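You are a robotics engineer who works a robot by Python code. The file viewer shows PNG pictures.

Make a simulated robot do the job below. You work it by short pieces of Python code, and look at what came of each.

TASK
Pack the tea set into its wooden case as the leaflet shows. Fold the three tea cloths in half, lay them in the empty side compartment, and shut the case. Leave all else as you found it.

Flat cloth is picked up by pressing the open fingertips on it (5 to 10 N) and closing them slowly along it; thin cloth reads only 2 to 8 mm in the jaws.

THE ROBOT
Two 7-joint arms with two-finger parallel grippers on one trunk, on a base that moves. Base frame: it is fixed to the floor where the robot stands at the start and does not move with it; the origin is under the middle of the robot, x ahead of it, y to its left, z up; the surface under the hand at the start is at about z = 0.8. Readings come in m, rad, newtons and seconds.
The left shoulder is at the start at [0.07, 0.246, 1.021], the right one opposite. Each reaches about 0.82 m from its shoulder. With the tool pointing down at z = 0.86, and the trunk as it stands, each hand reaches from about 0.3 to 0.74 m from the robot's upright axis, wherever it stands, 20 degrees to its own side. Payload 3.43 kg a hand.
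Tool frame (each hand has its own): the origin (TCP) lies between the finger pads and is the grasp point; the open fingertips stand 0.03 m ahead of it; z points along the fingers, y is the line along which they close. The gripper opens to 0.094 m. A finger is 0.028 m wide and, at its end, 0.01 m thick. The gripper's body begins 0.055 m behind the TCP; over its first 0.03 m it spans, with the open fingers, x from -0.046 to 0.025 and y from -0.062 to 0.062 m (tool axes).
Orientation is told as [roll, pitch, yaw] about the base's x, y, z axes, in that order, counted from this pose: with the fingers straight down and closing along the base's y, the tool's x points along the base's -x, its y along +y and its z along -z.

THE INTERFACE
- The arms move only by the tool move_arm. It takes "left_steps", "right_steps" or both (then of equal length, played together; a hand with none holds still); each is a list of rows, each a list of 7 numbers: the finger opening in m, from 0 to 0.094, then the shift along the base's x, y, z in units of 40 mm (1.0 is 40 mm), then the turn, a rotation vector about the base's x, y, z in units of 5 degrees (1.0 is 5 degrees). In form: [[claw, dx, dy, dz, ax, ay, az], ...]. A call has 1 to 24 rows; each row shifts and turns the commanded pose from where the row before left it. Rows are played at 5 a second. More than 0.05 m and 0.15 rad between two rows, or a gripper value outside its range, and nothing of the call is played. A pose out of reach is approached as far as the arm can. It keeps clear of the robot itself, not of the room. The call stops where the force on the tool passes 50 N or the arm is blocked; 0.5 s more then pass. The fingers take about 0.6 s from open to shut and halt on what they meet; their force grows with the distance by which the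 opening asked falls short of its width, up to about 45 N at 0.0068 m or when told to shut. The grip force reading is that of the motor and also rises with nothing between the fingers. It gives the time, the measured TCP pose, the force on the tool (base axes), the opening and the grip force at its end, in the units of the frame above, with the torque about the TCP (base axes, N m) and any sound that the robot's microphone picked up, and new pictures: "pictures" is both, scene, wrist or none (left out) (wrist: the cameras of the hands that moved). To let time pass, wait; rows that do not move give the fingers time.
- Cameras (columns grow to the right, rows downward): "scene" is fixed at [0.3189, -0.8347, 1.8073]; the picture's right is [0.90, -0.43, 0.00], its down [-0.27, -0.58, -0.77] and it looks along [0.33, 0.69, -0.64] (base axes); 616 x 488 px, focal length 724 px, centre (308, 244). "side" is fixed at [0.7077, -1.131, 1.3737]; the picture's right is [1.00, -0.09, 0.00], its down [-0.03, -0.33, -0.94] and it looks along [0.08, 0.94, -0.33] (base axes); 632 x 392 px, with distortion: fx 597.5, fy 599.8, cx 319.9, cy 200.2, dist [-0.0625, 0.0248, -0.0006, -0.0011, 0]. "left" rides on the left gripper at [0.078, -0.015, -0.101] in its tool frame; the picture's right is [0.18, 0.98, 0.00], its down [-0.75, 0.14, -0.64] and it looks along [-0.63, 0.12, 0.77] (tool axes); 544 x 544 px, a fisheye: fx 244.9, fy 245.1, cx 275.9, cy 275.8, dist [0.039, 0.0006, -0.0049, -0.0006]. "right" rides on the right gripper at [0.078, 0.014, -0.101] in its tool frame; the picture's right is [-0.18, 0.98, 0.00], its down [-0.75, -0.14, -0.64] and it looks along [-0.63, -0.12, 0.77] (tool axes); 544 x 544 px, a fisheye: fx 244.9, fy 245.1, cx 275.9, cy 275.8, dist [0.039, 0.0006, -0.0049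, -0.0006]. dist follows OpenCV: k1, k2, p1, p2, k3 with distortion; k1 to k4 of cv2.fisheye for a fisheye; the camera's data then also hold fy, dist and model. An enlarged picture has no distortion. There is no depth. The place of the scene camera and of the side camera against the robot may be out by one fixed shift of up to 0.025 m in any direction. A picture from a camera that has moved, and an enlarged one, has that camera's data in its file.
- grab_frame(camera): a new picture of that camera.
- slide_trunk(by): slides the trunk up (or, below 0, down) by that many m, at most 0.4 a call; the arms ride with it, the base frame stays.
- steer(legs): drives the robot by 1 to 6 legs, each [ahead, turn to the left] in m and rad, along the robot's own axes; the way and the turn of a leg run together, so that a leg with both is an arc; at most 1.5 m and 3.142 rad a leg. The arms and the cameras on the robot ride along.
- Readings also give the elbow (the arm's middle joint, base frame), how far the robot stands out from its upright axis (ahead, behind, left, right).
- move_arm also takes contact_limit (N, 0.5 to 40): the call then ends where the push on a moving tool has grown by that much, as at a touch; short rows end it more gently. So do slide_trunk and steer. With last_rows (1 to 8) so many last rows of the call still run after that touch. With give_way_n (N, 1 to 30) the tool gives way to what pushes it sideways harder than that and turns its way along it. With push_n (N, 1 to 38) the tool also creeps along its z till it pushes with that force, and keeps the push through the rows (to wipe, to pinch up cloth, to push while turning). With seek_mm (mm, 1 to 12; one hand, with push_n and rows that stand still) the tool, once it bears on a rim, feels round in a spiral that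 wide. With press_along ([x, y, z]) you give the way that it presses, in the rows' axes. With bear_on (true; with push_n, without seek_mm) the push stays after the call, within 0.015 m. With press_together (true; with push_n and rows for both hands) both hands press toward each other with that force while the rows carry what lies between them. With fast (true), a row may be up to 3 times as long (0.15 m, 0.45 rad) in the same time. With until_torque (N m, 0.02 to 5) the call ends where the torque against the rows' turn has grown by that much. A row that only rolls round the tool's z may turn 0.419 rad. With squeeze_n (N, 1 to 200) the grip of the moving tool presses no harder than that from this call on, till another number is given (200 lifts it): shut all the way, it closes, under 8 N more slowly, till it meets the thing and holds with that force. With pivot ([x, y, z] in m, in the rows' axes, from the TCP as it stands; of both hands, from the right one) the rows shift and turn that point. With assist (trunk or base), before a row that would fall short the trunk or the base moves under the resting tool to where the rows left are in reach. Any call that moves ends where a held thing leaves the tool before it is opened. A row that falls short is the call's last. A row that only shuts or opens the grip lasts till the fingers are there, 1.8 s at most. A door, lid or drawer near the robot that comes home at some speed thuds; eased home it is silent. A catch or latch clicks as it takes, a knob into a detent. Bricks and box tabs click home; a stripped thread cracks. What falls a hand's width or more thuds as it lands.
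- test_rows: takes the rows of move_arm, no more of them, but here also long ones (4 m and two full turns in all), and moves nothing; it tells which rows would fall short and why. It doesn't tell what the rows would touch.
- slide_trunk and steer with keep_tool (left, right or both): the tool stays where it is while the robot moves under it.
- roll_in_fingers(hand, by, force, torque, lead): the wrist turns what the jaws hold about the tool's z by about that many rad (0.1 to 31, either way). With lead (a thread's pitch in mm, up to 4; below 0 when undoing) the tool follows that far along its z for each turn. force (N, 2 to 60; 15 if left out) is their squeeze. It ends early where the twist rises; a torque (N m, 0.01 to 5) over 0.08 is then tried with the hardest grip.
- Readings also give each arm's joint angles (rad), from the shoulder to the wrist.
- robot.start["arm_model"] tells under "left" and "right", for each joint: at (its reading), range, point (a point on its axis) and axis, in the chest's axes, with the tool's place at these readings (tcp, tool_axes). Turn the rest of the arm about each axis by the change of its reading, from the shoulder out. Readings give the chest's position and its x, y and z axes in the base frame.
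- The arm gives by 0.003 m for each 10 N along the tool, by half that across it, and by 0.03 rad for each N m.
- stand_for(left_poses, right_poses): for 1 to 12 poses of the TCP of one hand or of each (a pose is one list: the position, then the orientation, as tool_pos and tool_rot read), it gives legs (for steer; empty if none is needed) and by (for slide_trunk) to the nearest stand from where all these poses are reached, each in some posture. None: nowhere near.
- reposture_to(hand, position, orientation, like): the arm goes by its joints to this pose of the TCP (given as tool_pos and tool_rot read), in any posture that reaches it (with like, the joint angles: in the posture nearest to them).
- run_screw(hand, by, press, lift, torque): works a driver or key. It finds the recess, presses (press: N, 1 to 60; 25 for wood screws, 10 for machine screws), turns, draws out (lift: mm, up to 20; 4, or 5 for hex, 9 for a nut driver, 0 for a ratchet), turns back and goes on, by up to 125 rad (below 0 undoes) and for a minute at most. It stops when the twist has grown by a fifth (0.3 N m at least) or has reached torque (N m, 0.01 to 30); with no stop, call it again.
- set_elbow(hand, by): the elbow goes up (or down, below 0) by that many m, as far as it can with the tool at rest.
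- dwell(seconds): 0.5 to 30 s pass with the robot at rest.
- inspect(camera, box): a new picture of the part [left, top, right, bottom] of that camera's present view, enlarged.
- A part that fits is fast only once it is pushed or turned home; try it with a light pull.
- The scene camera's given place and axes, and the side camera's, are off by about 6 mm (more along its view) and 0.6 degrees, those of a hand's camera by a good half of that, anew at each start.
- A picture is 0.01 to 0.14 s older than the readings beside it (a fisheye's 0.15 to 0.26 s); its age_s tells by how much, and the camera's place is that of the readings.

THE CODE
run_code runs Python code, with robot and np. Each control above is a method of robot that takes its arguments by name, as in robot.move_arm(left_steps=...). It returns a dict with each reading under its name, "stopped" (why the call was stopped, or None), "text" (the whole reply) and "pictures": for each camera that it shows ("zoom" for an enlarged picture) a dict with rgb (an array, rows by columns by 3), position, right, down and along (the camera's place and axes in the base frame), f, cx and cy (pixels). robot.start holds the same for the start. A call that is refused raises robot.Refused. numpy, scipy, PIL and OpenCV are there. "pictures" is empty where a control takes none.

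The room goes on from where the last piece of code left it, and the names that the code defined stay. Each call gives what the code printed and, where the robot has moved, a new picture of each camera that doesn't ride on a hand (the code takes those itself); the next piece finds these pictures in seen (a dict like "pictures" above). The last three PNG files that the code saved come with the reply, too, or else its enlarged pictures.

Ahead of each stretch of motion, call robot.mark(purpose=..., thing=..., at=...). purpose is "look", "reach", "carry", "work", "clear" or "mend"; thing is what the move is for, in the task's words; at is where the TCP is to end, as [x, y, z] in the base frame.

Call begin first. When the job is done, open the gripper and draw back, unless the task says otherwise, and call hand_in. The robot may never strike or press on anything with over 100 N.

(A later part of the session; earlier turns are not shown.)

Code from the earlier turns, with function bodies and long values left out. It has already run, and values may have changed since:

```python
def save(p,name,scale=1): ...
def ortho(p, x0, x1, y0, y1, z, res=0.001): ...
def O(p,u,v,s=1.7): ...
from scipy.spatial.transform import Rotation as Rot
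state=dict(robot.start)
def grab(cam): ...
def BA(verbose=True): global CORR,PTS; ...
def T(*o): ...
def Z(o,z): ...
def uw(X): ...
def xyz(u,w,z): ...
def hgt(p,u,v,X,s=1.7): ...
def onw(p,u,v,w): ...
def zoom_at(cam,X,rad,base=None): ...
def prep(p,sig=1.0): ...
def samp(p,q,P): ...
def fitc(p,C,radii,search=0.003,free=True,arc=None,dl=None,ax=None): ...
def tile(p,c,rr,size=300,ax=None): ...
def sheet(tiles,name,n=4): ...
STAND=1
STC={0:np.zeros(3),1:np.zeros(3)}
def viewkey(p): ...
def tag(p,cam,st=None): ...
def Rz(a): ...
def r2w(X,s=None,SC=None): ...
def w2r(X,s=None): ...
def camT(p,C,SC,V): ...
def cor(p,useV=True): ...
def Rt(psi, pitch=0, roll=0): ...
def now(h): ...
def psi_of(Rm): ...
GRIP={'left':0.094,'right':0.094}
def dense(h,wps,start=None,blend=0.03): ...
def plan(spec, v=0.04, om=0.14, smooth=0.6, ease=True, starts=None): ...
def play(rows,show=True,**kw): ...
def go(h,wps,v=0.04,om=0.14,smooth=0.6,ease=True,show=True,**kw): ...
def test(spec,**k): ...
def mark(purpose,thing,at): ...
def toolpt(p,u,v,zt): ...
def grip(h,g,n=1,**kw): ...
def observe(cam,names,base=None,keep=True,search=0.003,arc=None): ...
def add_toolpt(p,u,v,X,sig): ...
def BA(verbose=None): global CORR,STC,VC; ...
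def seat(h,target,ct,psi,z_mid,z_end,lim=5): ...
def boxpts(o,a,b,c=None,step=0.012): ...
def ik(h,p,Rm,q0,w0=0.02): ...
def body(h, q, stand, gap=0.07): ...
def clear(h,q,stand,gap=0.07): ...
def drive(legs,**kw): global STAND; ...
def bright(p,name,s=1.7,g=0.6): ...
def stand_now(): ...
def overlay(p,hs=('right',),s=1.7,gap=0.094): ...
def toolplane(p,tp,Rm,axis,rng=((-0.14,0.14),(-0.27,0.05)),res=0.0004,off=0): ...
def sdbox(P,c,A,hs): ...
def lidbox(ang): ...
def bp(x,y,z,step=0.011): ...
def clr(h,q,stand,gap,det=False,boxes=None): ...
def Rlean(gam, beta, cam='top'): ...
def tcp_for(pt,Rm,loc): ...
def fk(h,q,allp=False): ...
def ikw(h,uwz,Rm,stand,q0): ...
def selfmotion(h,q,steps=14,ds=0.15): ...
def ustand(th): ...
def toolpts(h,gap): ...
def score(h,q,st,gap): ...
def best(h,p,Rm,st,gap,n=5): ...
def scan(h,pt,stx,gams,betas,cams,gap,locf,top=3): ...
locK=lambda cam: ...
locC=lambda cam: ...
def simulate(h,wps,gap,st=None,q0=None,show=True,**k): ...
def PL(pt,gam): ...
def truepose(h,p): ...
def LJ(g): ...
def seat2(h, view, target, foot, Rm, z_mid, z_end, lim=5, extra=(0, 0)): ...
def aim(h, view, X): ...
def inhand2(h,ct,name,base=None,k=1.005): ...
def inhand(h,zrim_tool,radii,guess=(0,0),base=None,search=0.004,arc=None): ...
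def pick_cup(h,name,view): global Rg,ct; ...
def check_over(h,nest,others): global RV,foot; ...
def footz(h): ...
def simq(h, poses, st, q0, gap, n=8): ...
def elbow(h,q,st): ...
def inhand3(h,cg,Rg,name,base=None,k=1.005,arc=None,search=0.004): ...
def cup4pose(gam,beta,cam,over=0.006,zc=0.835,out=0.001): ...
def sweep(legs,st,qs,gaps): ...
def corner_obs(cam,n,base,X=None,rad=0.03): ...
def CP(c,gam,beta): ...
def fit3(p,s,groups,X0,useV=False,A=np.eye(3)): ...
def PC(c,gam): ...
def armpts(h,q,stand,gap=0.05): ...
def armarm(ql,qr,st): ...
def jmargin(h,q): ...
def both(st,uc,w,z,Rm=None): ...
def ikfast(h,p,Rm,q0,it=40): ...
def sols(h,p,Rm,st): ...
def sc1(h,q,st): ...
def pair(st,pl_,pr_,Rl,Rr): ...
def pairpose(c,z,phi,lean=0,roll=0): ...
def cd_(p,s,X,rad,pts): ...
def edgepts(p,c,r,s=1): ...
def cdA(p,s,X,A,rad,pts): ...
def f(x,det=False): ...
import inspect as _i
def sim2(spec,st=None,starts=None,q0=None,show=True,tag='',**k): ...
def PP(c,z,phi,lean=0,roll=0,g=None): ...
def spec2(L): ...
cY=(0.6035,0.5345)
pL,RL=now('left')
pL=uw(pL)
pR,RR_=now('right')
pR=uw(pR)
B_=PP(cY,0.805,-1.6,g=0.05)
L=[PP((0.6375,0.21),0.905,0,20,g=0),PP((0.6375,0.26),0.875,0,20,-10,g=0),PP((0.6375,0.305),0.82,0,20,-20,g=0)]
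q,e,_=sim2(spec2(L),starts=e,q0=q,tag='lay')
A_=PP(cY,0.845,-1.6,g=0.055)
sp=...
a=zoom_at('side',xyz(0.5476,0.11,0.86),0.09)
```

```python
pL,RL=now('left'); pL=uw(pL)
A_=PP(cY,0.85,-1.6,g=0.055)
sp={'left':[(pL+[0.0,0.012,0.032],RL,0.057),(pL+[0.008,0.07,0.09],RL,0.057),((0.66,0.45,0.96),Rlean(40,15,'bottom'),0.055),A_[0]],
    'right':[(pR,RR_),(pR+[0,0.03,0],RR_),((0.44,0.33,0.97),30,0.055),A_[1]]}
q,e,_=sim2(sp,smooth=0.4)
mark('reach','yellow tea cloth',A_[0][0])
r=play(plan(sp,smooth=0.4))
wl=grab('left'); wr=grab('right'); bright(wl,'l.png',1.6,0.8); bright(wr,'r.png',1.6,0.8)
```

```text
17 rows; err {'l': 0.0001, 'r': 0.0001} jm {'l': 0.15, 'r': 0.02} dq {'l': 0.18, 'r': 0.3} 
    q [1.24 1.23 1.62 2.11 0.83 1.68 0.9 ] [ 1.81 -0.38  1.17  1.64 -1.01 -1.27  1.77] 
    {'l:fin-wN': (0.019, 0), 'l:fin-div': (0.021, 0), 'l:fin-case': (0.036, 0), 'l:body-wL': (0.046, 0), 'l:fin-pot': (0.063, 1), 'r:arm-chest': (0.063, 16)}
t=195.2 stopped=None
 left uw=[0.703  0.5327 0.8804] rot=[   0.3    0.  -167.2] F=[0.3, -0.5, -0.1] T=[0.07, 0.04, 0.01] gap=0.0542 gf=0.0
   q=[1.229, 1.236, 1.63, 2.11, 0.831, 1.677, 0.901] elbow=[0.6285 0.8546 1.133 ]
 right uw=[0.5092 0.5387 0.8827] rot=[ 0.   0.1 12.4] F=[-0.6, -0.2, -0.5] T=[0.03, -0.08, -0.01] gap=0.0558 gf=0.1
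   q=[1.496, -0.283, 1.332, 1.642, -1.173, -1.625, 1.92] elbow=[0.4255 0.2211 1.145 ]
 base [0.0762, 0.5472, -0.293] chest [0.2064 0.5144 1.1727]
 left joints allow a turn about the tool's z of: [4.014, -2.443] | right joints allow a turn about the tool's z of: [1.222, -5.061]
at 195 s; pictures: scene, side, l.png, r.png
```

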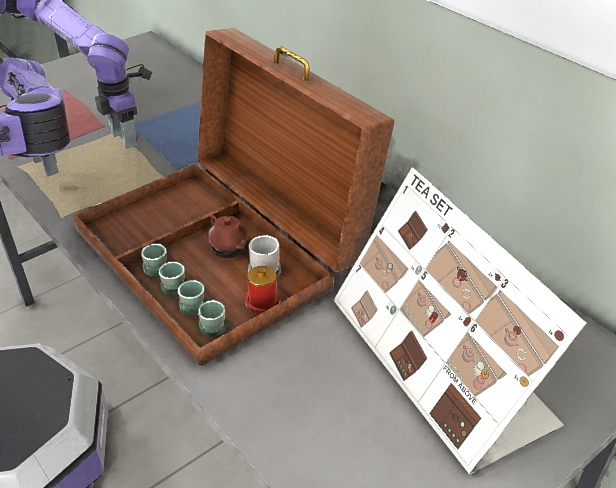

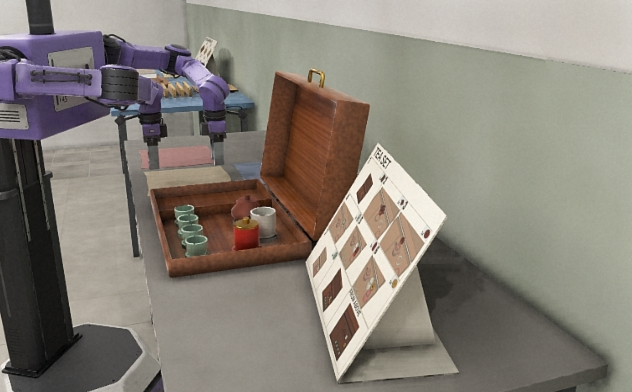

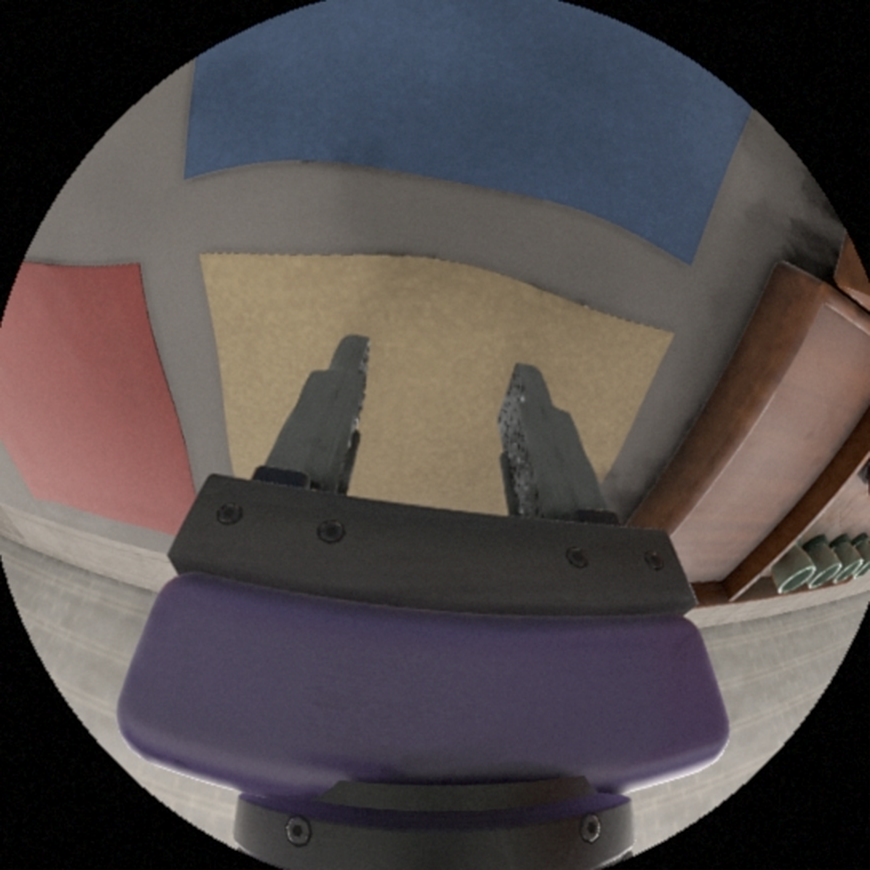

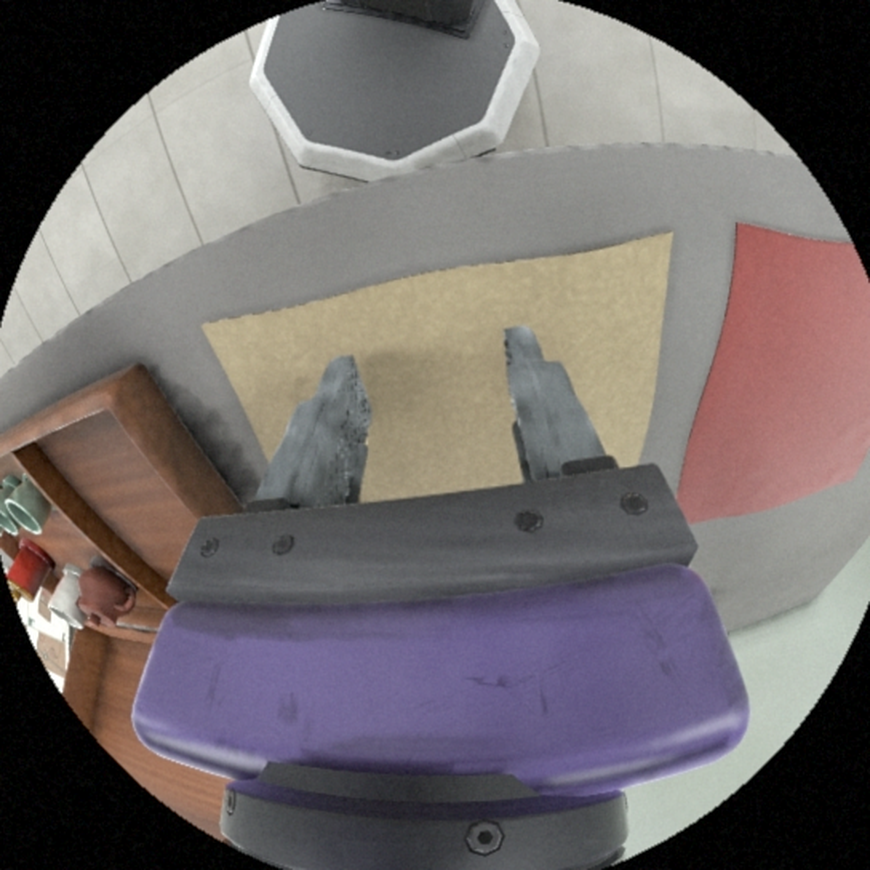

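```python
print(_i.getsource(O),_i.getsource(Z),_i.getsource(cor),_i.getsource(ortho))
for nm,p_,u_,v_ in [('yFL',wl,200,253),('yFR',wl,673,334),('yNR',wr,202,325),('yNL',wr,672,233),('bNL',wl,185,179),('bNR',wl,692,266),('rFR',wl,140,264),('rNR',wr,737,223)]:
    print(nm,uw(Z(O(p_,u_,v_,1.6),0.7995)),uw(PTS[nm]) if nm in PTS else None)
```

```text
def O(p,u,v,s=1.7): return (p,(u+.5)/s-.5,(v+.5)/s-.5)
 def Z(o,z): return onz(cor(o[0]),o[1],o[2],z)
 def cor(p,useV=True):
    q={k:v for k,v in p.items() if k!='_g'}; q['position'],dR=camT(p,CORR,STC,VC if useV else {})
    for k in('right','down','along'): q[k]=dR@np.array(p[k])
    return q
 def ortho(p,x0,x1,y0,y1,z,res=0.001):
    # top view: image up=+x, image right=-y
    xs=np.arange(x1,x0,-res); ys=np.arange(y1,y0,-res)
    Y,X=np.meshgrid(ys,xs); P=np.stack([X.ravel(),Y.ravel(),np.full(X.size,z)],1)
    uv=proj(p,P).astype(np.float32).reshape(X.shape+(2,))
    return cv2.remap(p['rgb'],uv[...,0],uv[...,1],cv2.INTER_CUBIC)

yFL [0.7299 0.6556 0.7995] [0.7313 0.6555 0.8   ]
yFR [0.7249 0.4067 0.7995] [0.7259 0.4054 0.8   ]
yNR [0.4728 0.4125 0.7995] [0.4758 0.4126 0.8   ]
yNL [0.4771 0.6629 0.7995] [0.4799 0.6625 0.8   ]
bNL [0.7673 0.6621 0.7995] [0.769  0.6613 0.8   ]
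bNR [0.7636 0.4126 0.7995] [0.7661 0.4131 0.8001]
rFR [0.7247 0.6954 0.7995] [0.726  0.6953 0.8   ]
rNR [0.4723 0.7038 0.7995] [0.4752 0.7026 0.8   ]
at 195 s; pictures: none, as the robot has not moved
```

```python
cY=(0.6012,0.5344); phY=-1.5
B_=PP(cY,0.806,phY,g=0.055)
mark('reach','yellow tea cloth',B_[0][0])
r=play(plan(spec2([B_]),v=0.02),show=False)
print(uw(now('left')[0]),uw(now('right')[0]),state['left_wrist_force'],state['right_wrist_force'])
mark('work','yellow tea cloth',B_[0][0]-[0,0,0.005])
rows=[[g,0,0,0,0,0,0] for g in [0.055,0.055]]
r=play({'left':rows,'right':rows},push_n=7,squeeze_n=200)
print(uw(now('left')[0]),uw(now('right')[0]))
```

```text
[0.6981 0.5309 0.8357] [0.5041 0.5376 0.8361] [0.3, -0.2, 0.0] [-0.4, 0.5, -0.5]
t=197.7 stopped=None
 left uw=[0.7003 0.531  0.8327] rot=[  -0.1    0.2 -167.7] F=[-0.1, 0.5, 3.1] T=[-0.02, 0.04, 0.01] gap=0.0542 gf=0.1
   q=[1.154, 1.185, 1.576, 2.049, 0.785, 1.56, 0.955] elbow=[0.6324 0.8454 1.118 ]
 right uw=[0.5062 0.5379 0.8318] rot=[ 0.   0.  12.9] F=[-1.1, -0.5, 2.5] T=[0.02, 0.01, 0.01] gap=0.0546 gf=0.1
   q=[1.401, -0.298, 1.236, 1.588, -1.292, -1.538, 1.871] elbow=[0.4219 0.2272 1.119 ]
 base [0.0762, 0.5472, -0.293] chest [0.2059 0.5145 1.1733]
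 left_mean force: [-0.09, 0.07, 2.24] | right_mean force: [-0.19, 0.21, 0.2] | left joints allow a turn about the tool's z of: [4.014, -2.094] | right joints allow a turn about the tool's z of: [1.222, -4.887]
[0.698  0.5309 0.8327] [0.5038 0.5374 0.8318]
at 198 s; pictures: scene, side
```

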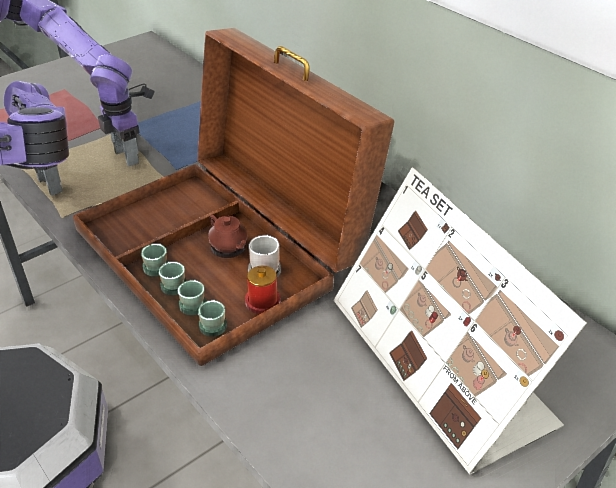

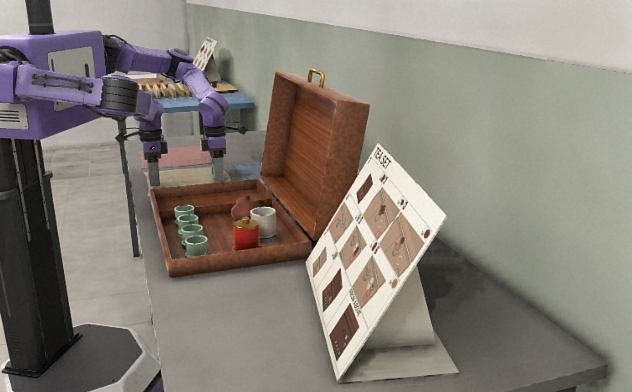

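```python
rows=[[g,0,0,0,0,0,0] for g in [0.055]*5+[0.049,0.043,0.037,0.031,0.025,0.019,0.013,0.006,0,0]]
r=play({'left':rows,'right':rows},push_n=7,squeeze_n=200)
print(uw(now('left')[0]),uw(now('right')[0]))
wl=grab('left'); wr=grab('right'); bright(wl,'l.png',1.6,0.8); bright(wr,'r.png',1.6,0.8)
a=zoom_at('scene',xyz(0.6,0.535,0.82),0.2); save(a,'a.png',1.3)
```

```text
t=201.2 stopped=None
 left uw=[0.6999 0.5308 0.8326] rot=[  -0.3    0.2 -167.6] F=[-0.7, 0.1, 7.0] T=[-0.06, -0.02, 0.02] gap=0.0022 gf=44.8
   q=[1.157, 1.183, 1.573, 2.046, 0.785, 1.562, 0.955] elbow=[0.6331 0.8442 1.118 ]
 right uw=[0.506  0.537  0.8316] rot=[ 0.1 -0.1 12.8] F=[0.7, -0.6, 7.2] T=[-0.01, 0.0, 0.02] gap=0.0022 gf=45.5
   q=[1.407, -0.297, 1.232, 1.59, -1.292, -1.527, 1.868] elbow=[0.4228 0.227  1.12  ]
 base [0.0762, 0.5472, -0.293] chest [0.2051 0.5142 1.1734]
 left_mean force: [0.27, 0.18, 6.64] | right_mean force: [-0.05, -0.66, 6.39] | left joints allow a turn about the tool's z of: [4.014, -2.094] | right joints allow a turn about the tool's z of: [1.222, -4.887]
[0.6975 0.5306 0.8326] [0.5036 0.5365 0.8316]
at 201 s; pictures: scene, side, l.png, r.png, a.png
```

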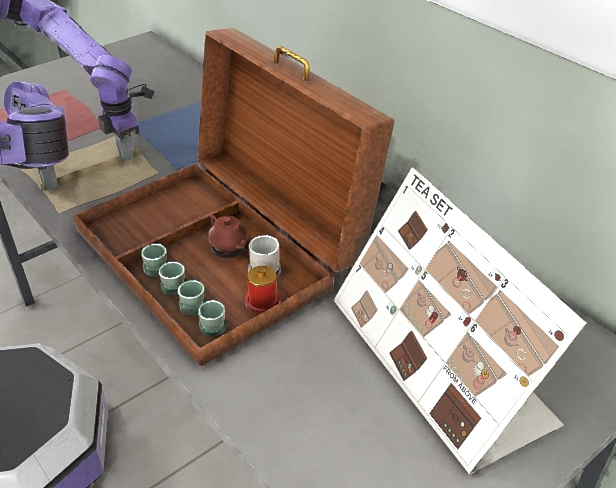

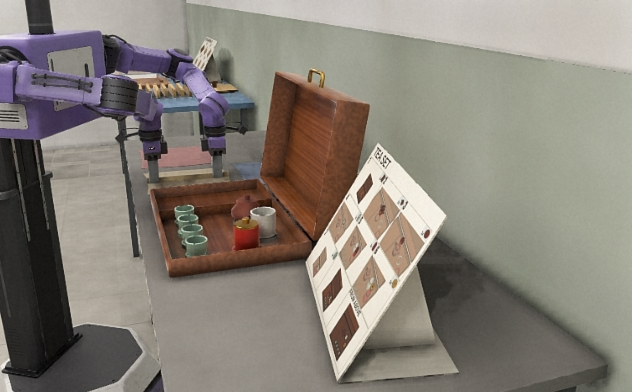

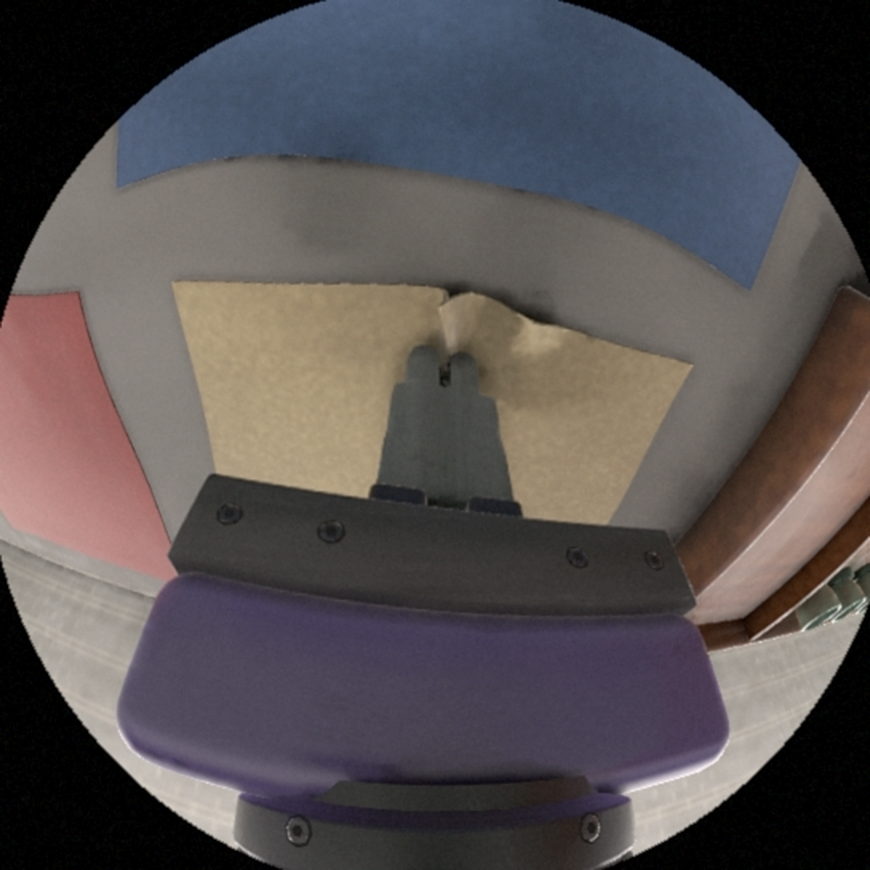

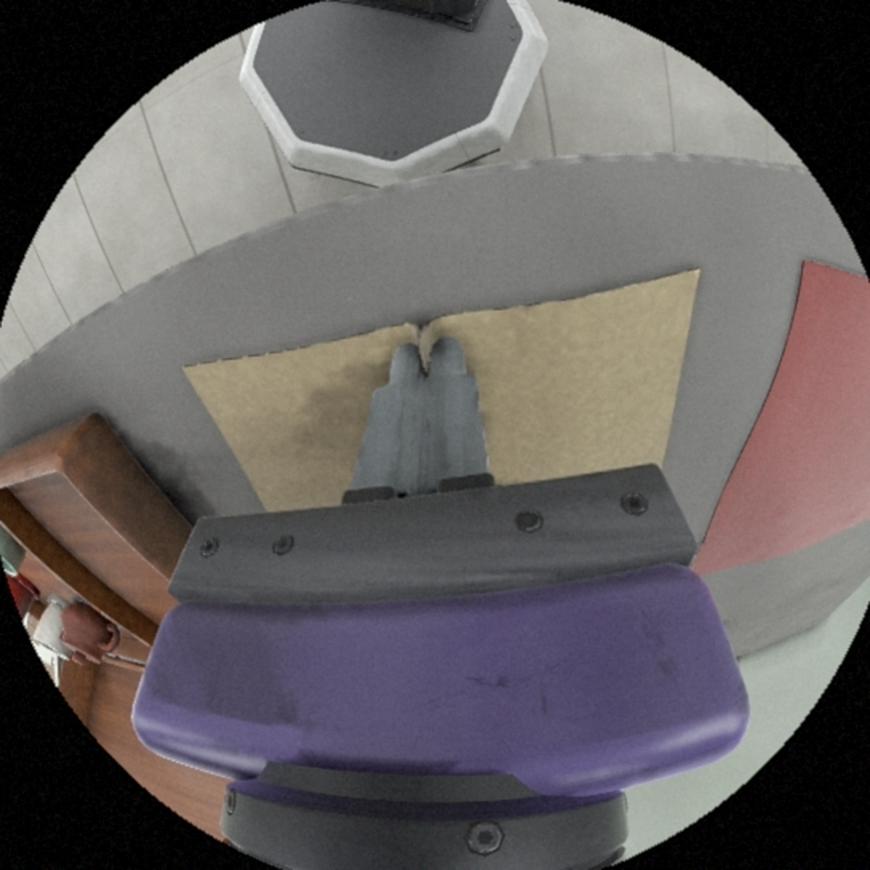

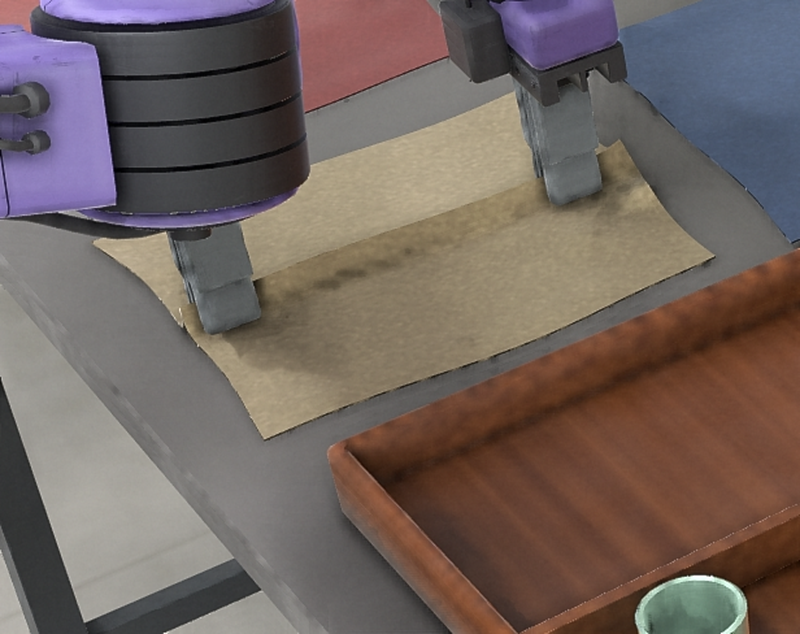

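```python
for nm,p_,u_,v_ in [('yFL',wl,172,281),('yFR',wl,694,366),('yNR',wr,183,367),('yNL',wr,700,268)]:
    print(nm,uw(Z(O(p_,u_,v_,1.6),0.7995)))
L=[PP(cY,0.945,phY,g=0)]
mark('work','yellow tea cloth',L[0][0][0])
r=play(plan(spec2(L),v=0.022))
wl=grab('left'); wr=grab('right'); bright(wl,'l.png',1.6,0.8); bright(wr,'r.png',1.6,0.8)
a=zoom_at('scene',xyz(0.6,0.535,0.92),0.2); save(a,'a.png',1.3)
```

```text
yFL [0.7287 0.6391 0.7995]
yFR [0.7242 0.424  0.7995]
yNR [0.4734 0.4305 0.7995]
yNL [0.4749 0.645  0.7995]
t=203.3 stopped=None
 left uw=[0.7008 0.5327 0.9718] rot=[   0.2   -0.3 -167.7] F=[-0.4, -0.6, -0.8] T=[0.07, -0.01, 0.0] gap=0.0022 gf=45.2
   q=[1.415, 1.272, 1.705, 2.171, 0.906, 1.927, 0.78] elbow=[0.6281 0.861  1.159 ]
 right uw=[0.5071 0.5375 0.9719] rot=[ 0.1  0.  12.8] F=[-0.2, 0.1, -1.0] T=[0.02, -0.05, -0.01] gap=0.0022 gf=44.8
   q=[1.681, -0.253, 1.489, 1.707, -0.942, -1.74, 1.969] elbow=[0.4237 0.2144 1.2   ]
 base [0.0762, 0.5472, -0.293] chest [0.2066 0.5143 1.1723]
 left joints allow a turn about the tool's z of: [3.84, -2.269] | right joints allow a turn about the tool's z of: [1.222, -3.84]
at 204 s; pictures: scene, side, l.png, r.png, a.png
```

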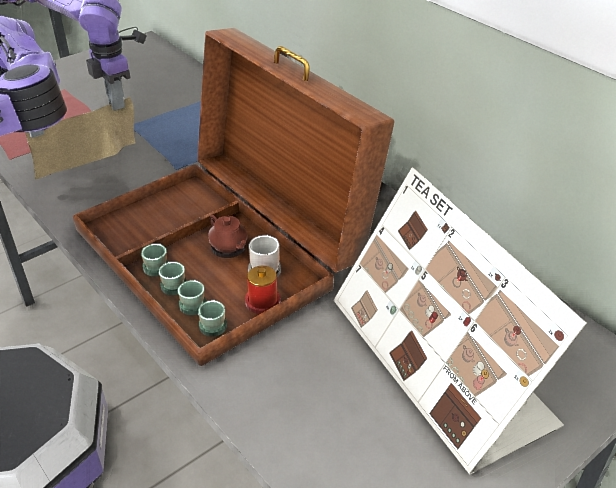

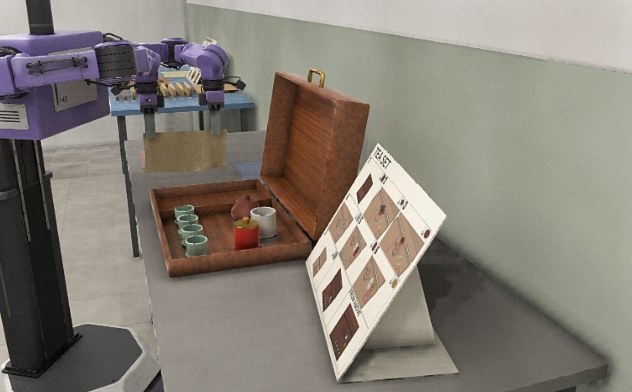

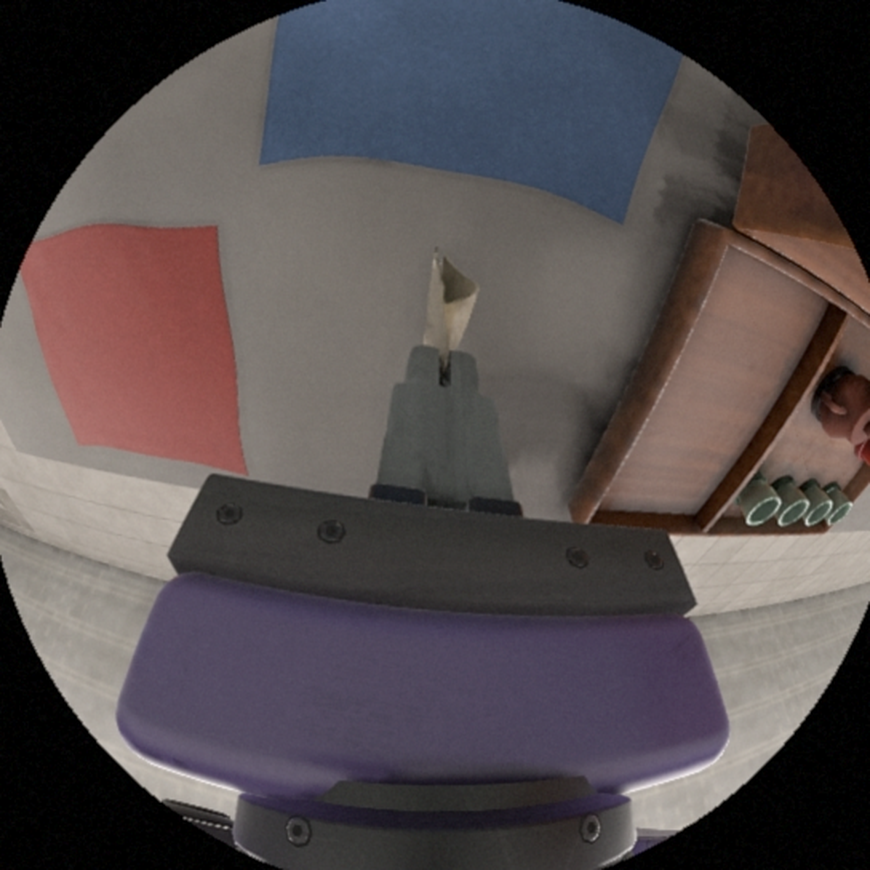

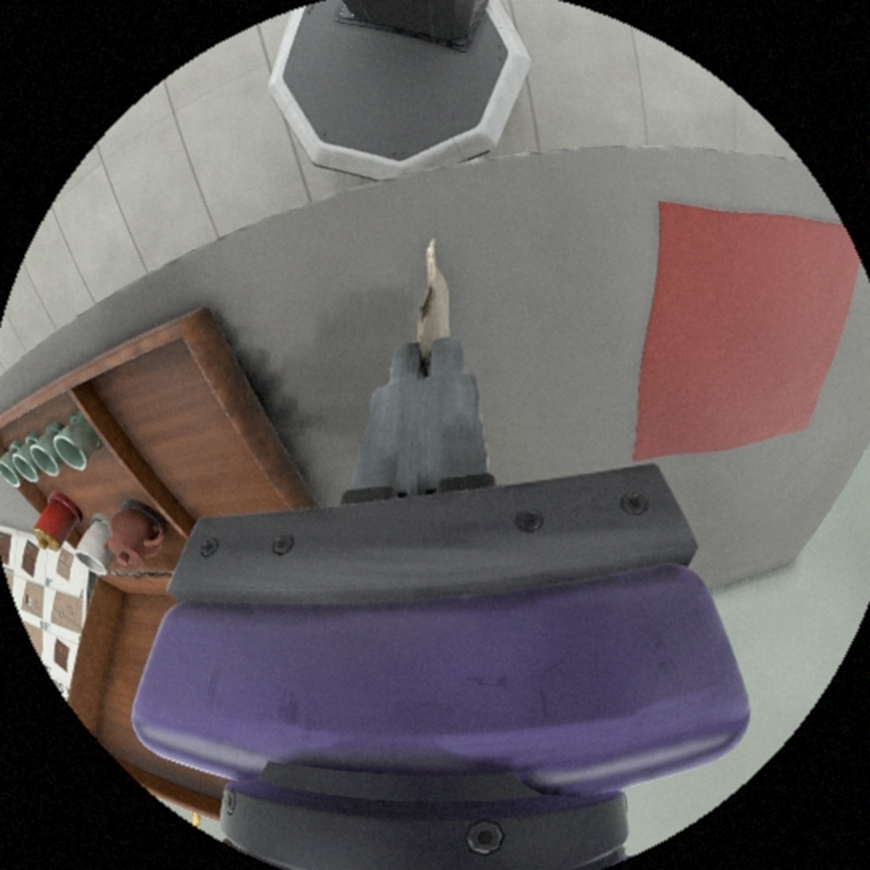

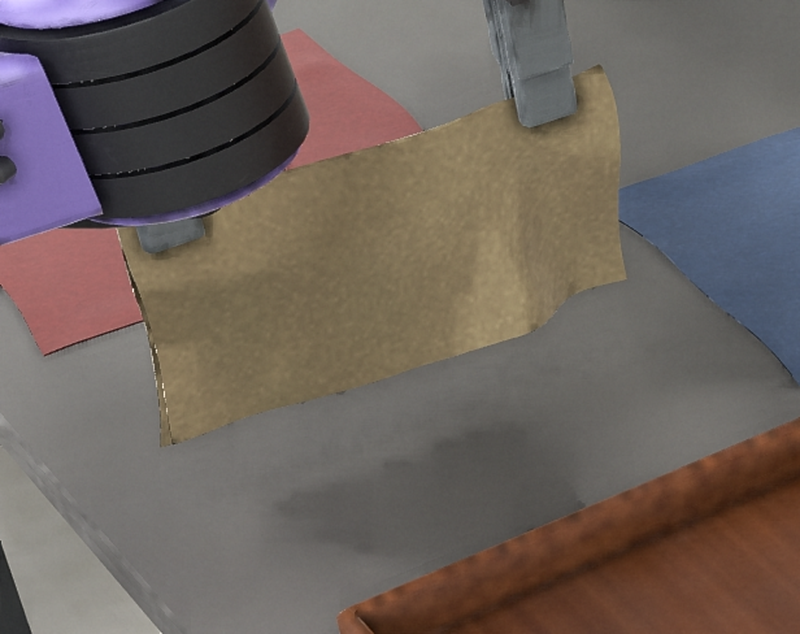

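```python
def PP2(c,z,phi,ll=0,lr=0,roll=0,g=None):
    return PP(c,z,phi,ll,roll,g)[0],PP(c,z,phi,lr,roll,g)[1]
UC=0.633
for ll,lr,ro in [(13,3,-15),(15,4,-15),(17,5,-20),(15,4,-20)]:
    print('---',ll,lr,ro)
    L=[PP2((0.62,0.42),0.965,0,ll*0.8,lr*0.8,g=0),PP2((UC,0.28),0.965,0,ll,lr,g=0),PP2((UC,0.199),0.932,0,ll,lr,g=0)]
    q,e,_=sim2(spec2(L),tag='carry',v=0.03)
    L=[PP2((UC,0.212),0.912,0,ll,lr,ro*0.15,g=0),PP2((UC,0.26),0.866,0,ll,lr,ro*0.6,g=0),PP2((UC,0.307),0.824,0,ll,lr,ro,g=0)]
    q,e,_=sim2(spec2(L),starts=e,q0=q,tag='lay',v=0.012)
```

```text
--- 13 3 -15
carry 13 rows; err {'l': 0.0, 'r': 0.0} jm {'l': 0.47, 'r': 0.19} dq {'l': 0.16, 'r': 0.09} 
    q [1.49 0.07 1.63 1.06 0.64 1.9  0.92] [ 1.53  0.72  1.56  1.98 -1.08 -1.82  1.3 ] 
    {'l:body-lid': (0.034, 11), 'armarm': (0.056, 9), 'l:fin-pot': (0.057, 12), 'l:fin-lid': (0.065, 12), 'r:arm-chest': (0.069, 0), 'l:fin-div': (0.093, 12)}
lay 15 rows; err {'l': 0.0001, 'r': 0.0} jm {'l': 0.49, 'r': 0.64} dq {'l': 0.06, 'r': 0.04} 
    q [1.12 0.63 1.72 1.7  0.53 1.48 1.18] [ 1.43  0.24  1.3   1.86 -1.36 -1.87  1.75] 
    {'l:fin-case': (0.009, 14), 'l:body-lid': (0.012, 12), 'r:fin-case': (0.012, 14), 'l:fin-wL': (0.018, 14), 'r:fin-wL': (0.019, 14), 'r:fin-wN': (0.024, 14)}
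--- 15 4 -15
carry 13 rows; err {'l': 0.0, 'r': 0.0} jm {'l': 0.48, 'r': 0.2} dq {'l': 0.15, 'r': 0.09} 
    q [1.48 0.07 1.62 1.08 0.61 1.9  0.94] [ 1.53  0.73  1.56  2.   -1.1  -1.8   1.3 ] 
    {'l:body-lid': (0.039, 12), 'armarm': (0.053, 8), 'l:fin-pot': (0.057, 12), 'l:fin-lid': (0.065, 12), 'r:arm-chest': (0.069, 0), 'l:fin-div': (0.093, 12)}
lay 15 rows; err {'l': 0.0001, 'r': 0.0} jm {'l': 0.5, 'r': 0.65} dq {'l': 0.06, 'r': 0.04} 
    q [1.12 0.63 1.71 1.71 0.49 1.48 1.21] [ 1.43  0.25  1.3   1.88 -1.38 -1.86  1.76] 
    {'l:fin-case': (0.009, 14), 'r:fin-case': (0.011, 14), 'l:body-lid': (0.016, 13), 'l:fin-wL': (0.018, 14), 'r:fin-wL': (0.019, 14), 'r:fin-wN': (0.024, 13)}
--- 17 5 -20
carry 13 rows; err {'l': 0.0, 'r': 0.0} jm {'l': 0.48, 'r': 0.2} dq {'l': 0.15, 'r': 0.09} 
    q [1.48 0.08 1.61 1.11 0.57 1.9  0.96] [ 1.52  0.74  1.56  2.01 -1.12 -1.79  1.29] 
    {'l:body-lid': (0.044, 12), 'armarm': (0.049, 9), 'l:fin-pot': (0.057, 12), 'l:fin-lid': (0.066, 11), 'r:arm-chest': (0.068, 0), 'l:fin-div': (0.092, 12)}
lay 15 rows; err {'l': 0.0001, 'r': 0.0001} jm {'l': 0.5, 'r': 0.58} dq {'l': 0.06, 'r': 0.05} 
    q [1.07 0.68 1.74 1.78 0.45 1.37 1.25] [ 1.46  0.18  1.25  1.86 -1.36 -1.92  1.85] 
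    {'l:fin-case': (0.008, 14), 'r:fin-case': (0.01, 14), 'l:fin-wL': (0.015, 14), 'r:fin-wL': (0.017, 14), 'l:body-lid': (0.021, 12), 'r:fin-wN': (0.023, 14)}
--- 15 4 -20
carry 13 rows; err {'l': 0.0, 'r': 0.0} jm {'l': 0.48, 'r': 0.2} dq {'l': 0.15, 'r': 0.09} 
    q [1.48 0.07 1.62 1.08 0.61 1.9  0.94] [ 1.53  0.73  1.56  2.   -1.1  -1.8   1.3 ] 
    {'l:body-lid': (0.039, 12), 'armarm': (0.053, 8), 'l:fin-pot': (0.057, 12), 'l:fin-lid': (0.065, 12), 'r:arm-chest': (0.069, 0), 'l:fin-div': (0.093, 12)}
lay 15 rows; err {'l': 0.0001, 'r': 0.0001} jm {'l': 0.5, 'r': 0.58} dq {'l': 0.07, 'r': 0.05} 
    q [1.06 0.68 1.75 1.76 0.49 1.37 1.23] [ 1.46  0.17  1.25  1.85 -1.34 -1.92  1.84] 
    {'l:fin-case': (0.008, 14), 'r:fin-case': (0.011, 14), 'l:body-lid': (0.016, 12), 'l:fin-wL': (0.016, 14), 'r:fin-wL': (0.017, 14), 'r:fin-wN': (0.023, 14)}
at 204 s; pictures: none, as the robot has not moved
```

```python
ll,lr,ro=16,4,-18
L=[PP2((0.62,0.42),0.965,0,ll*0.8,lr*0.8,g=0),PP2((UC,0.28),0.965,0,ll,lr,g=0),PP2((UC,0.201),0.934,0,ll,lr,g=0)]
mark('carry','yellow tea cloth',L[-1][0][0])
r=play(plan(spec2(L),v=0.026))
wl=grab('left'); wr=grab('right'); bright(wl,'l.png',1.6,0.8); bright(wr,'r.png',1.6,0.8)
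a=zoom_at('scene',xyz(0.635,0.23,0.9),0.2); save(a,'a.png',1.3)
```

```text
t=207.1 stopped=None
 left uw=[0.7228 0.2015 0.9627] rot=[   0.1   16.  -165.5] F=[-0.1, -0.6, 0.0] T=[0.03, 0.19, 0.01] gap=0.0022 gf=45.4
   q=[1.499, 0.087, 1.604, 1.115, 0.607, 1.899, 0.965] elbow=[0.6395 0.5362 1.15  ]
 right uw=[0.5359 0.2019 0.9639] rot=[-0.2 -3.7 13.7] F=[0.3, 0.5, -0.3] T=[-0.01, -0.1, -0.03] gap=0.0022 gf=44.9
   q=[1.557, 0.719, 1.538, 1.997, -1.082, -1.801, 1.311] elbow=[0.2559 0.0001 1.166 ]
 base [0.0762, 0.5472, -0.293] chest [0.2064 0.5145 1.1698]
 left joints allow a turn about the tool's z of: [4.189, -2.793] | right joints allow a turn about the tool's z of: [3.142, -4.712]
at 209 s; pictures: scene, side, l.png, r.png, a.png
```

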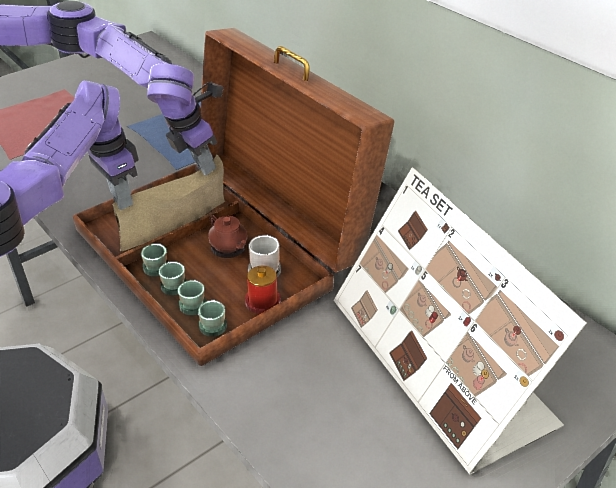

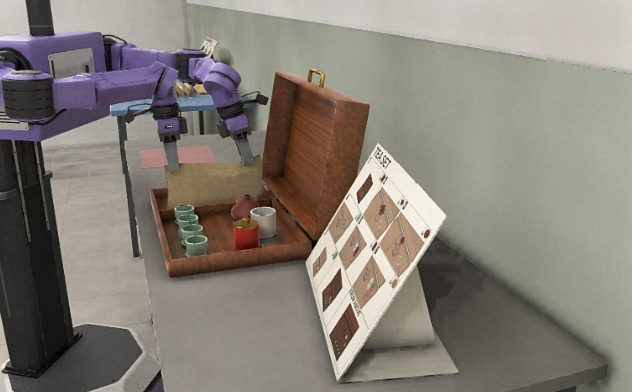

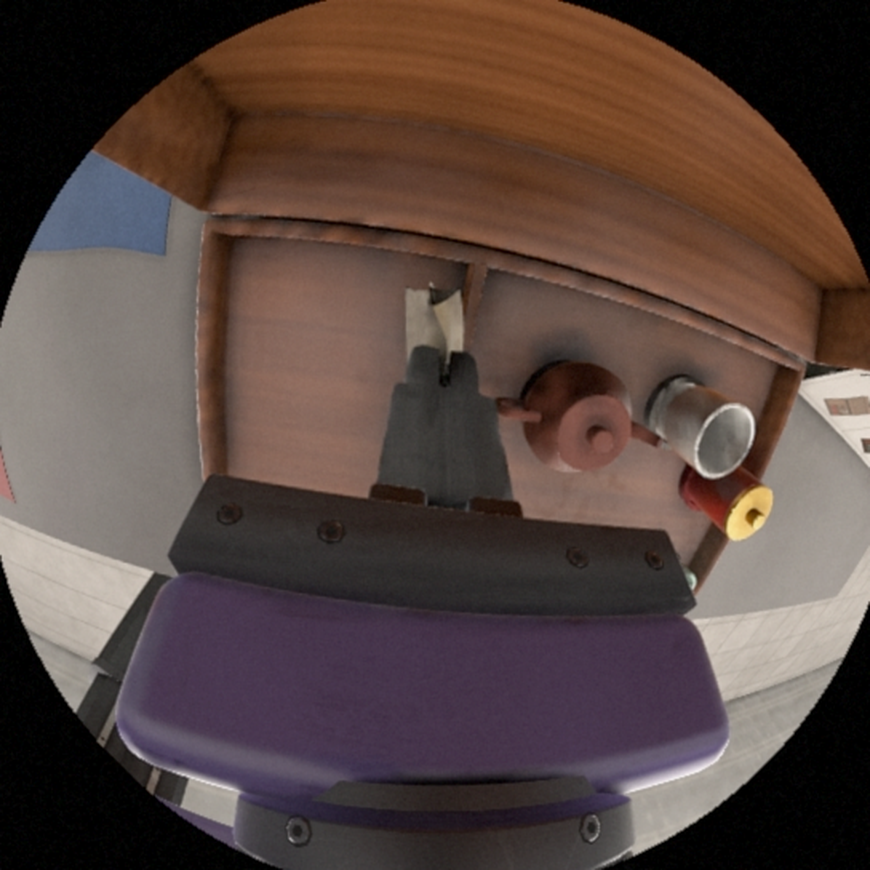

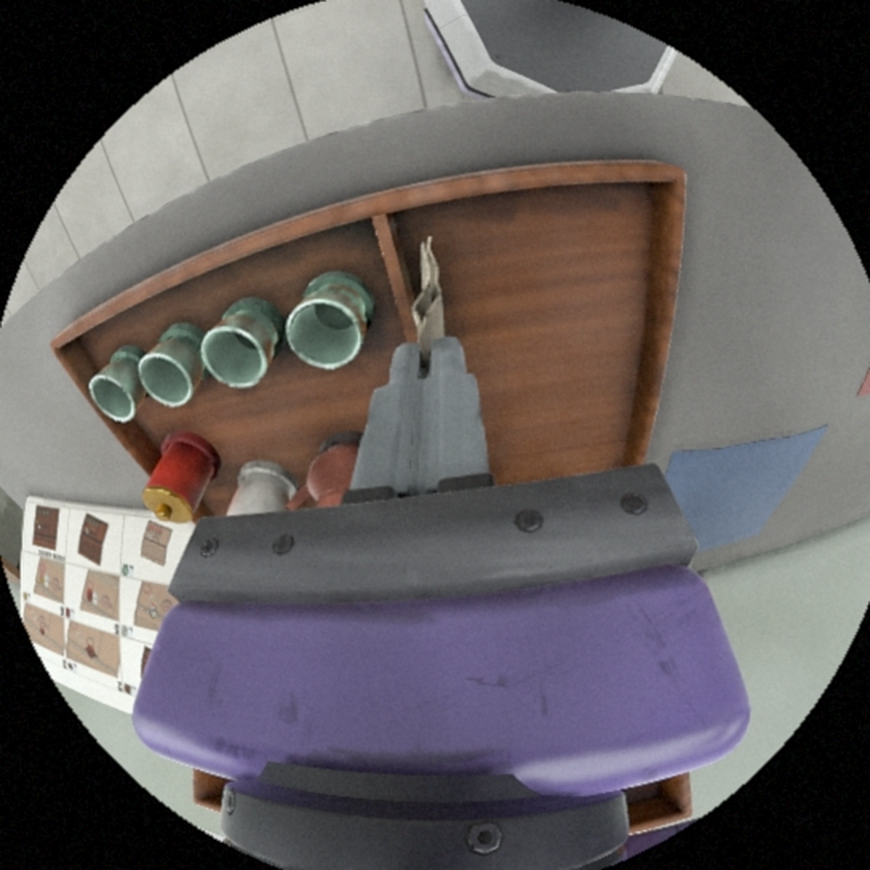

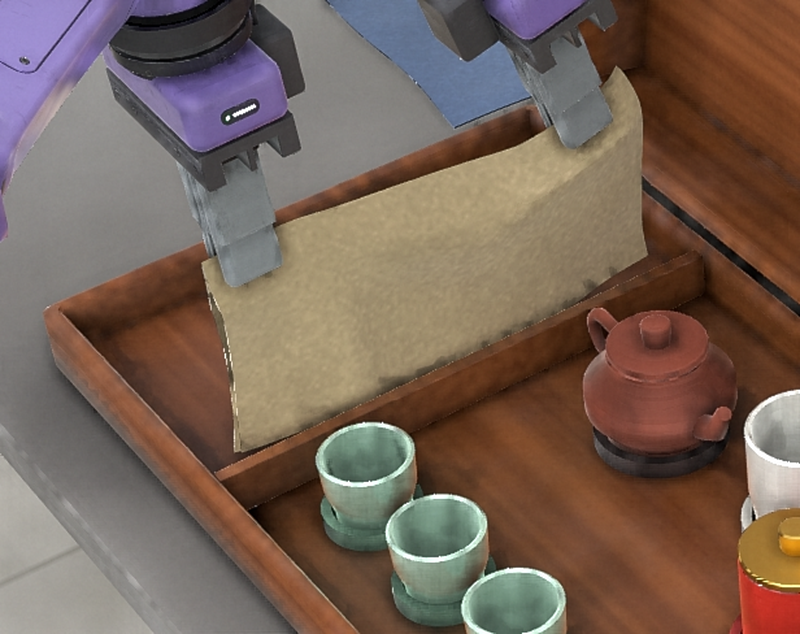

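```python
L=[PP2((UC+0.001,0.200),0.923,0,ll,lr,0,g=0),PP2((UC+0.001,0.214),0.910,0,ll,lr,ro*0.15,g=0),PP2((UC+0.001,0.261),0.866,0,ll,lr,ro*0.6,g=0),PP2((UC+0.001,0.305),0.825,0,ll,lr,ro,g=0)]
mark('carry','yellow tea cloth',L[-1][0][0])
r=play(plan(spec2(L),v=0.011,smooth=0.3))
wl=grab('left'); wr=grab('right'); bright(wl,'l.png',1.6,0.8); bright(wr,'r.png',1.6,0.8)
a=zoom_at('scene',xyz(0.635,0.26,0.84),0.18); save(a,'a.png',1.3)
```

```text
t=212.8 stopped=None
 left uw=[0.7248 0.3139 0.8528] rot=[  17.7   16.1 -165.9] F=[-1.0, -0.7, 0.0] T=[0.04, 0.11, -0.01] gap=0.0022 gf=44.9
   q=[1.103, 0.654, 1.716, 1.744, 0.475, 1.419, 1.236] elbow=[0.6629 0.7056 1.065 ]
 right uw=[0.5369 0.3144 0.853 ] rot=[-18.1  -4.2  14.5] F=[1.0, 0.5, 1.1] T=[0.07, -0.02, 0.02] gap=0.0022 gf=45.1
   q=[1.456, 0.208, 1.269, 1.861, -1.363, -1.894, 1.798] elbow=[0.368  0.0923 1.13  ]
 base [0.0763, 0.5471, -0.293] chest [0.2063 0.5142 1.1724]
 left joints allow a turn about the tool's z of: [5.061, -2.443] | right joints allow a turn about the tool's z of: [1.222, -4.887]
at 213 s; pictures: scene, side, l.png, r.png, a.png
```

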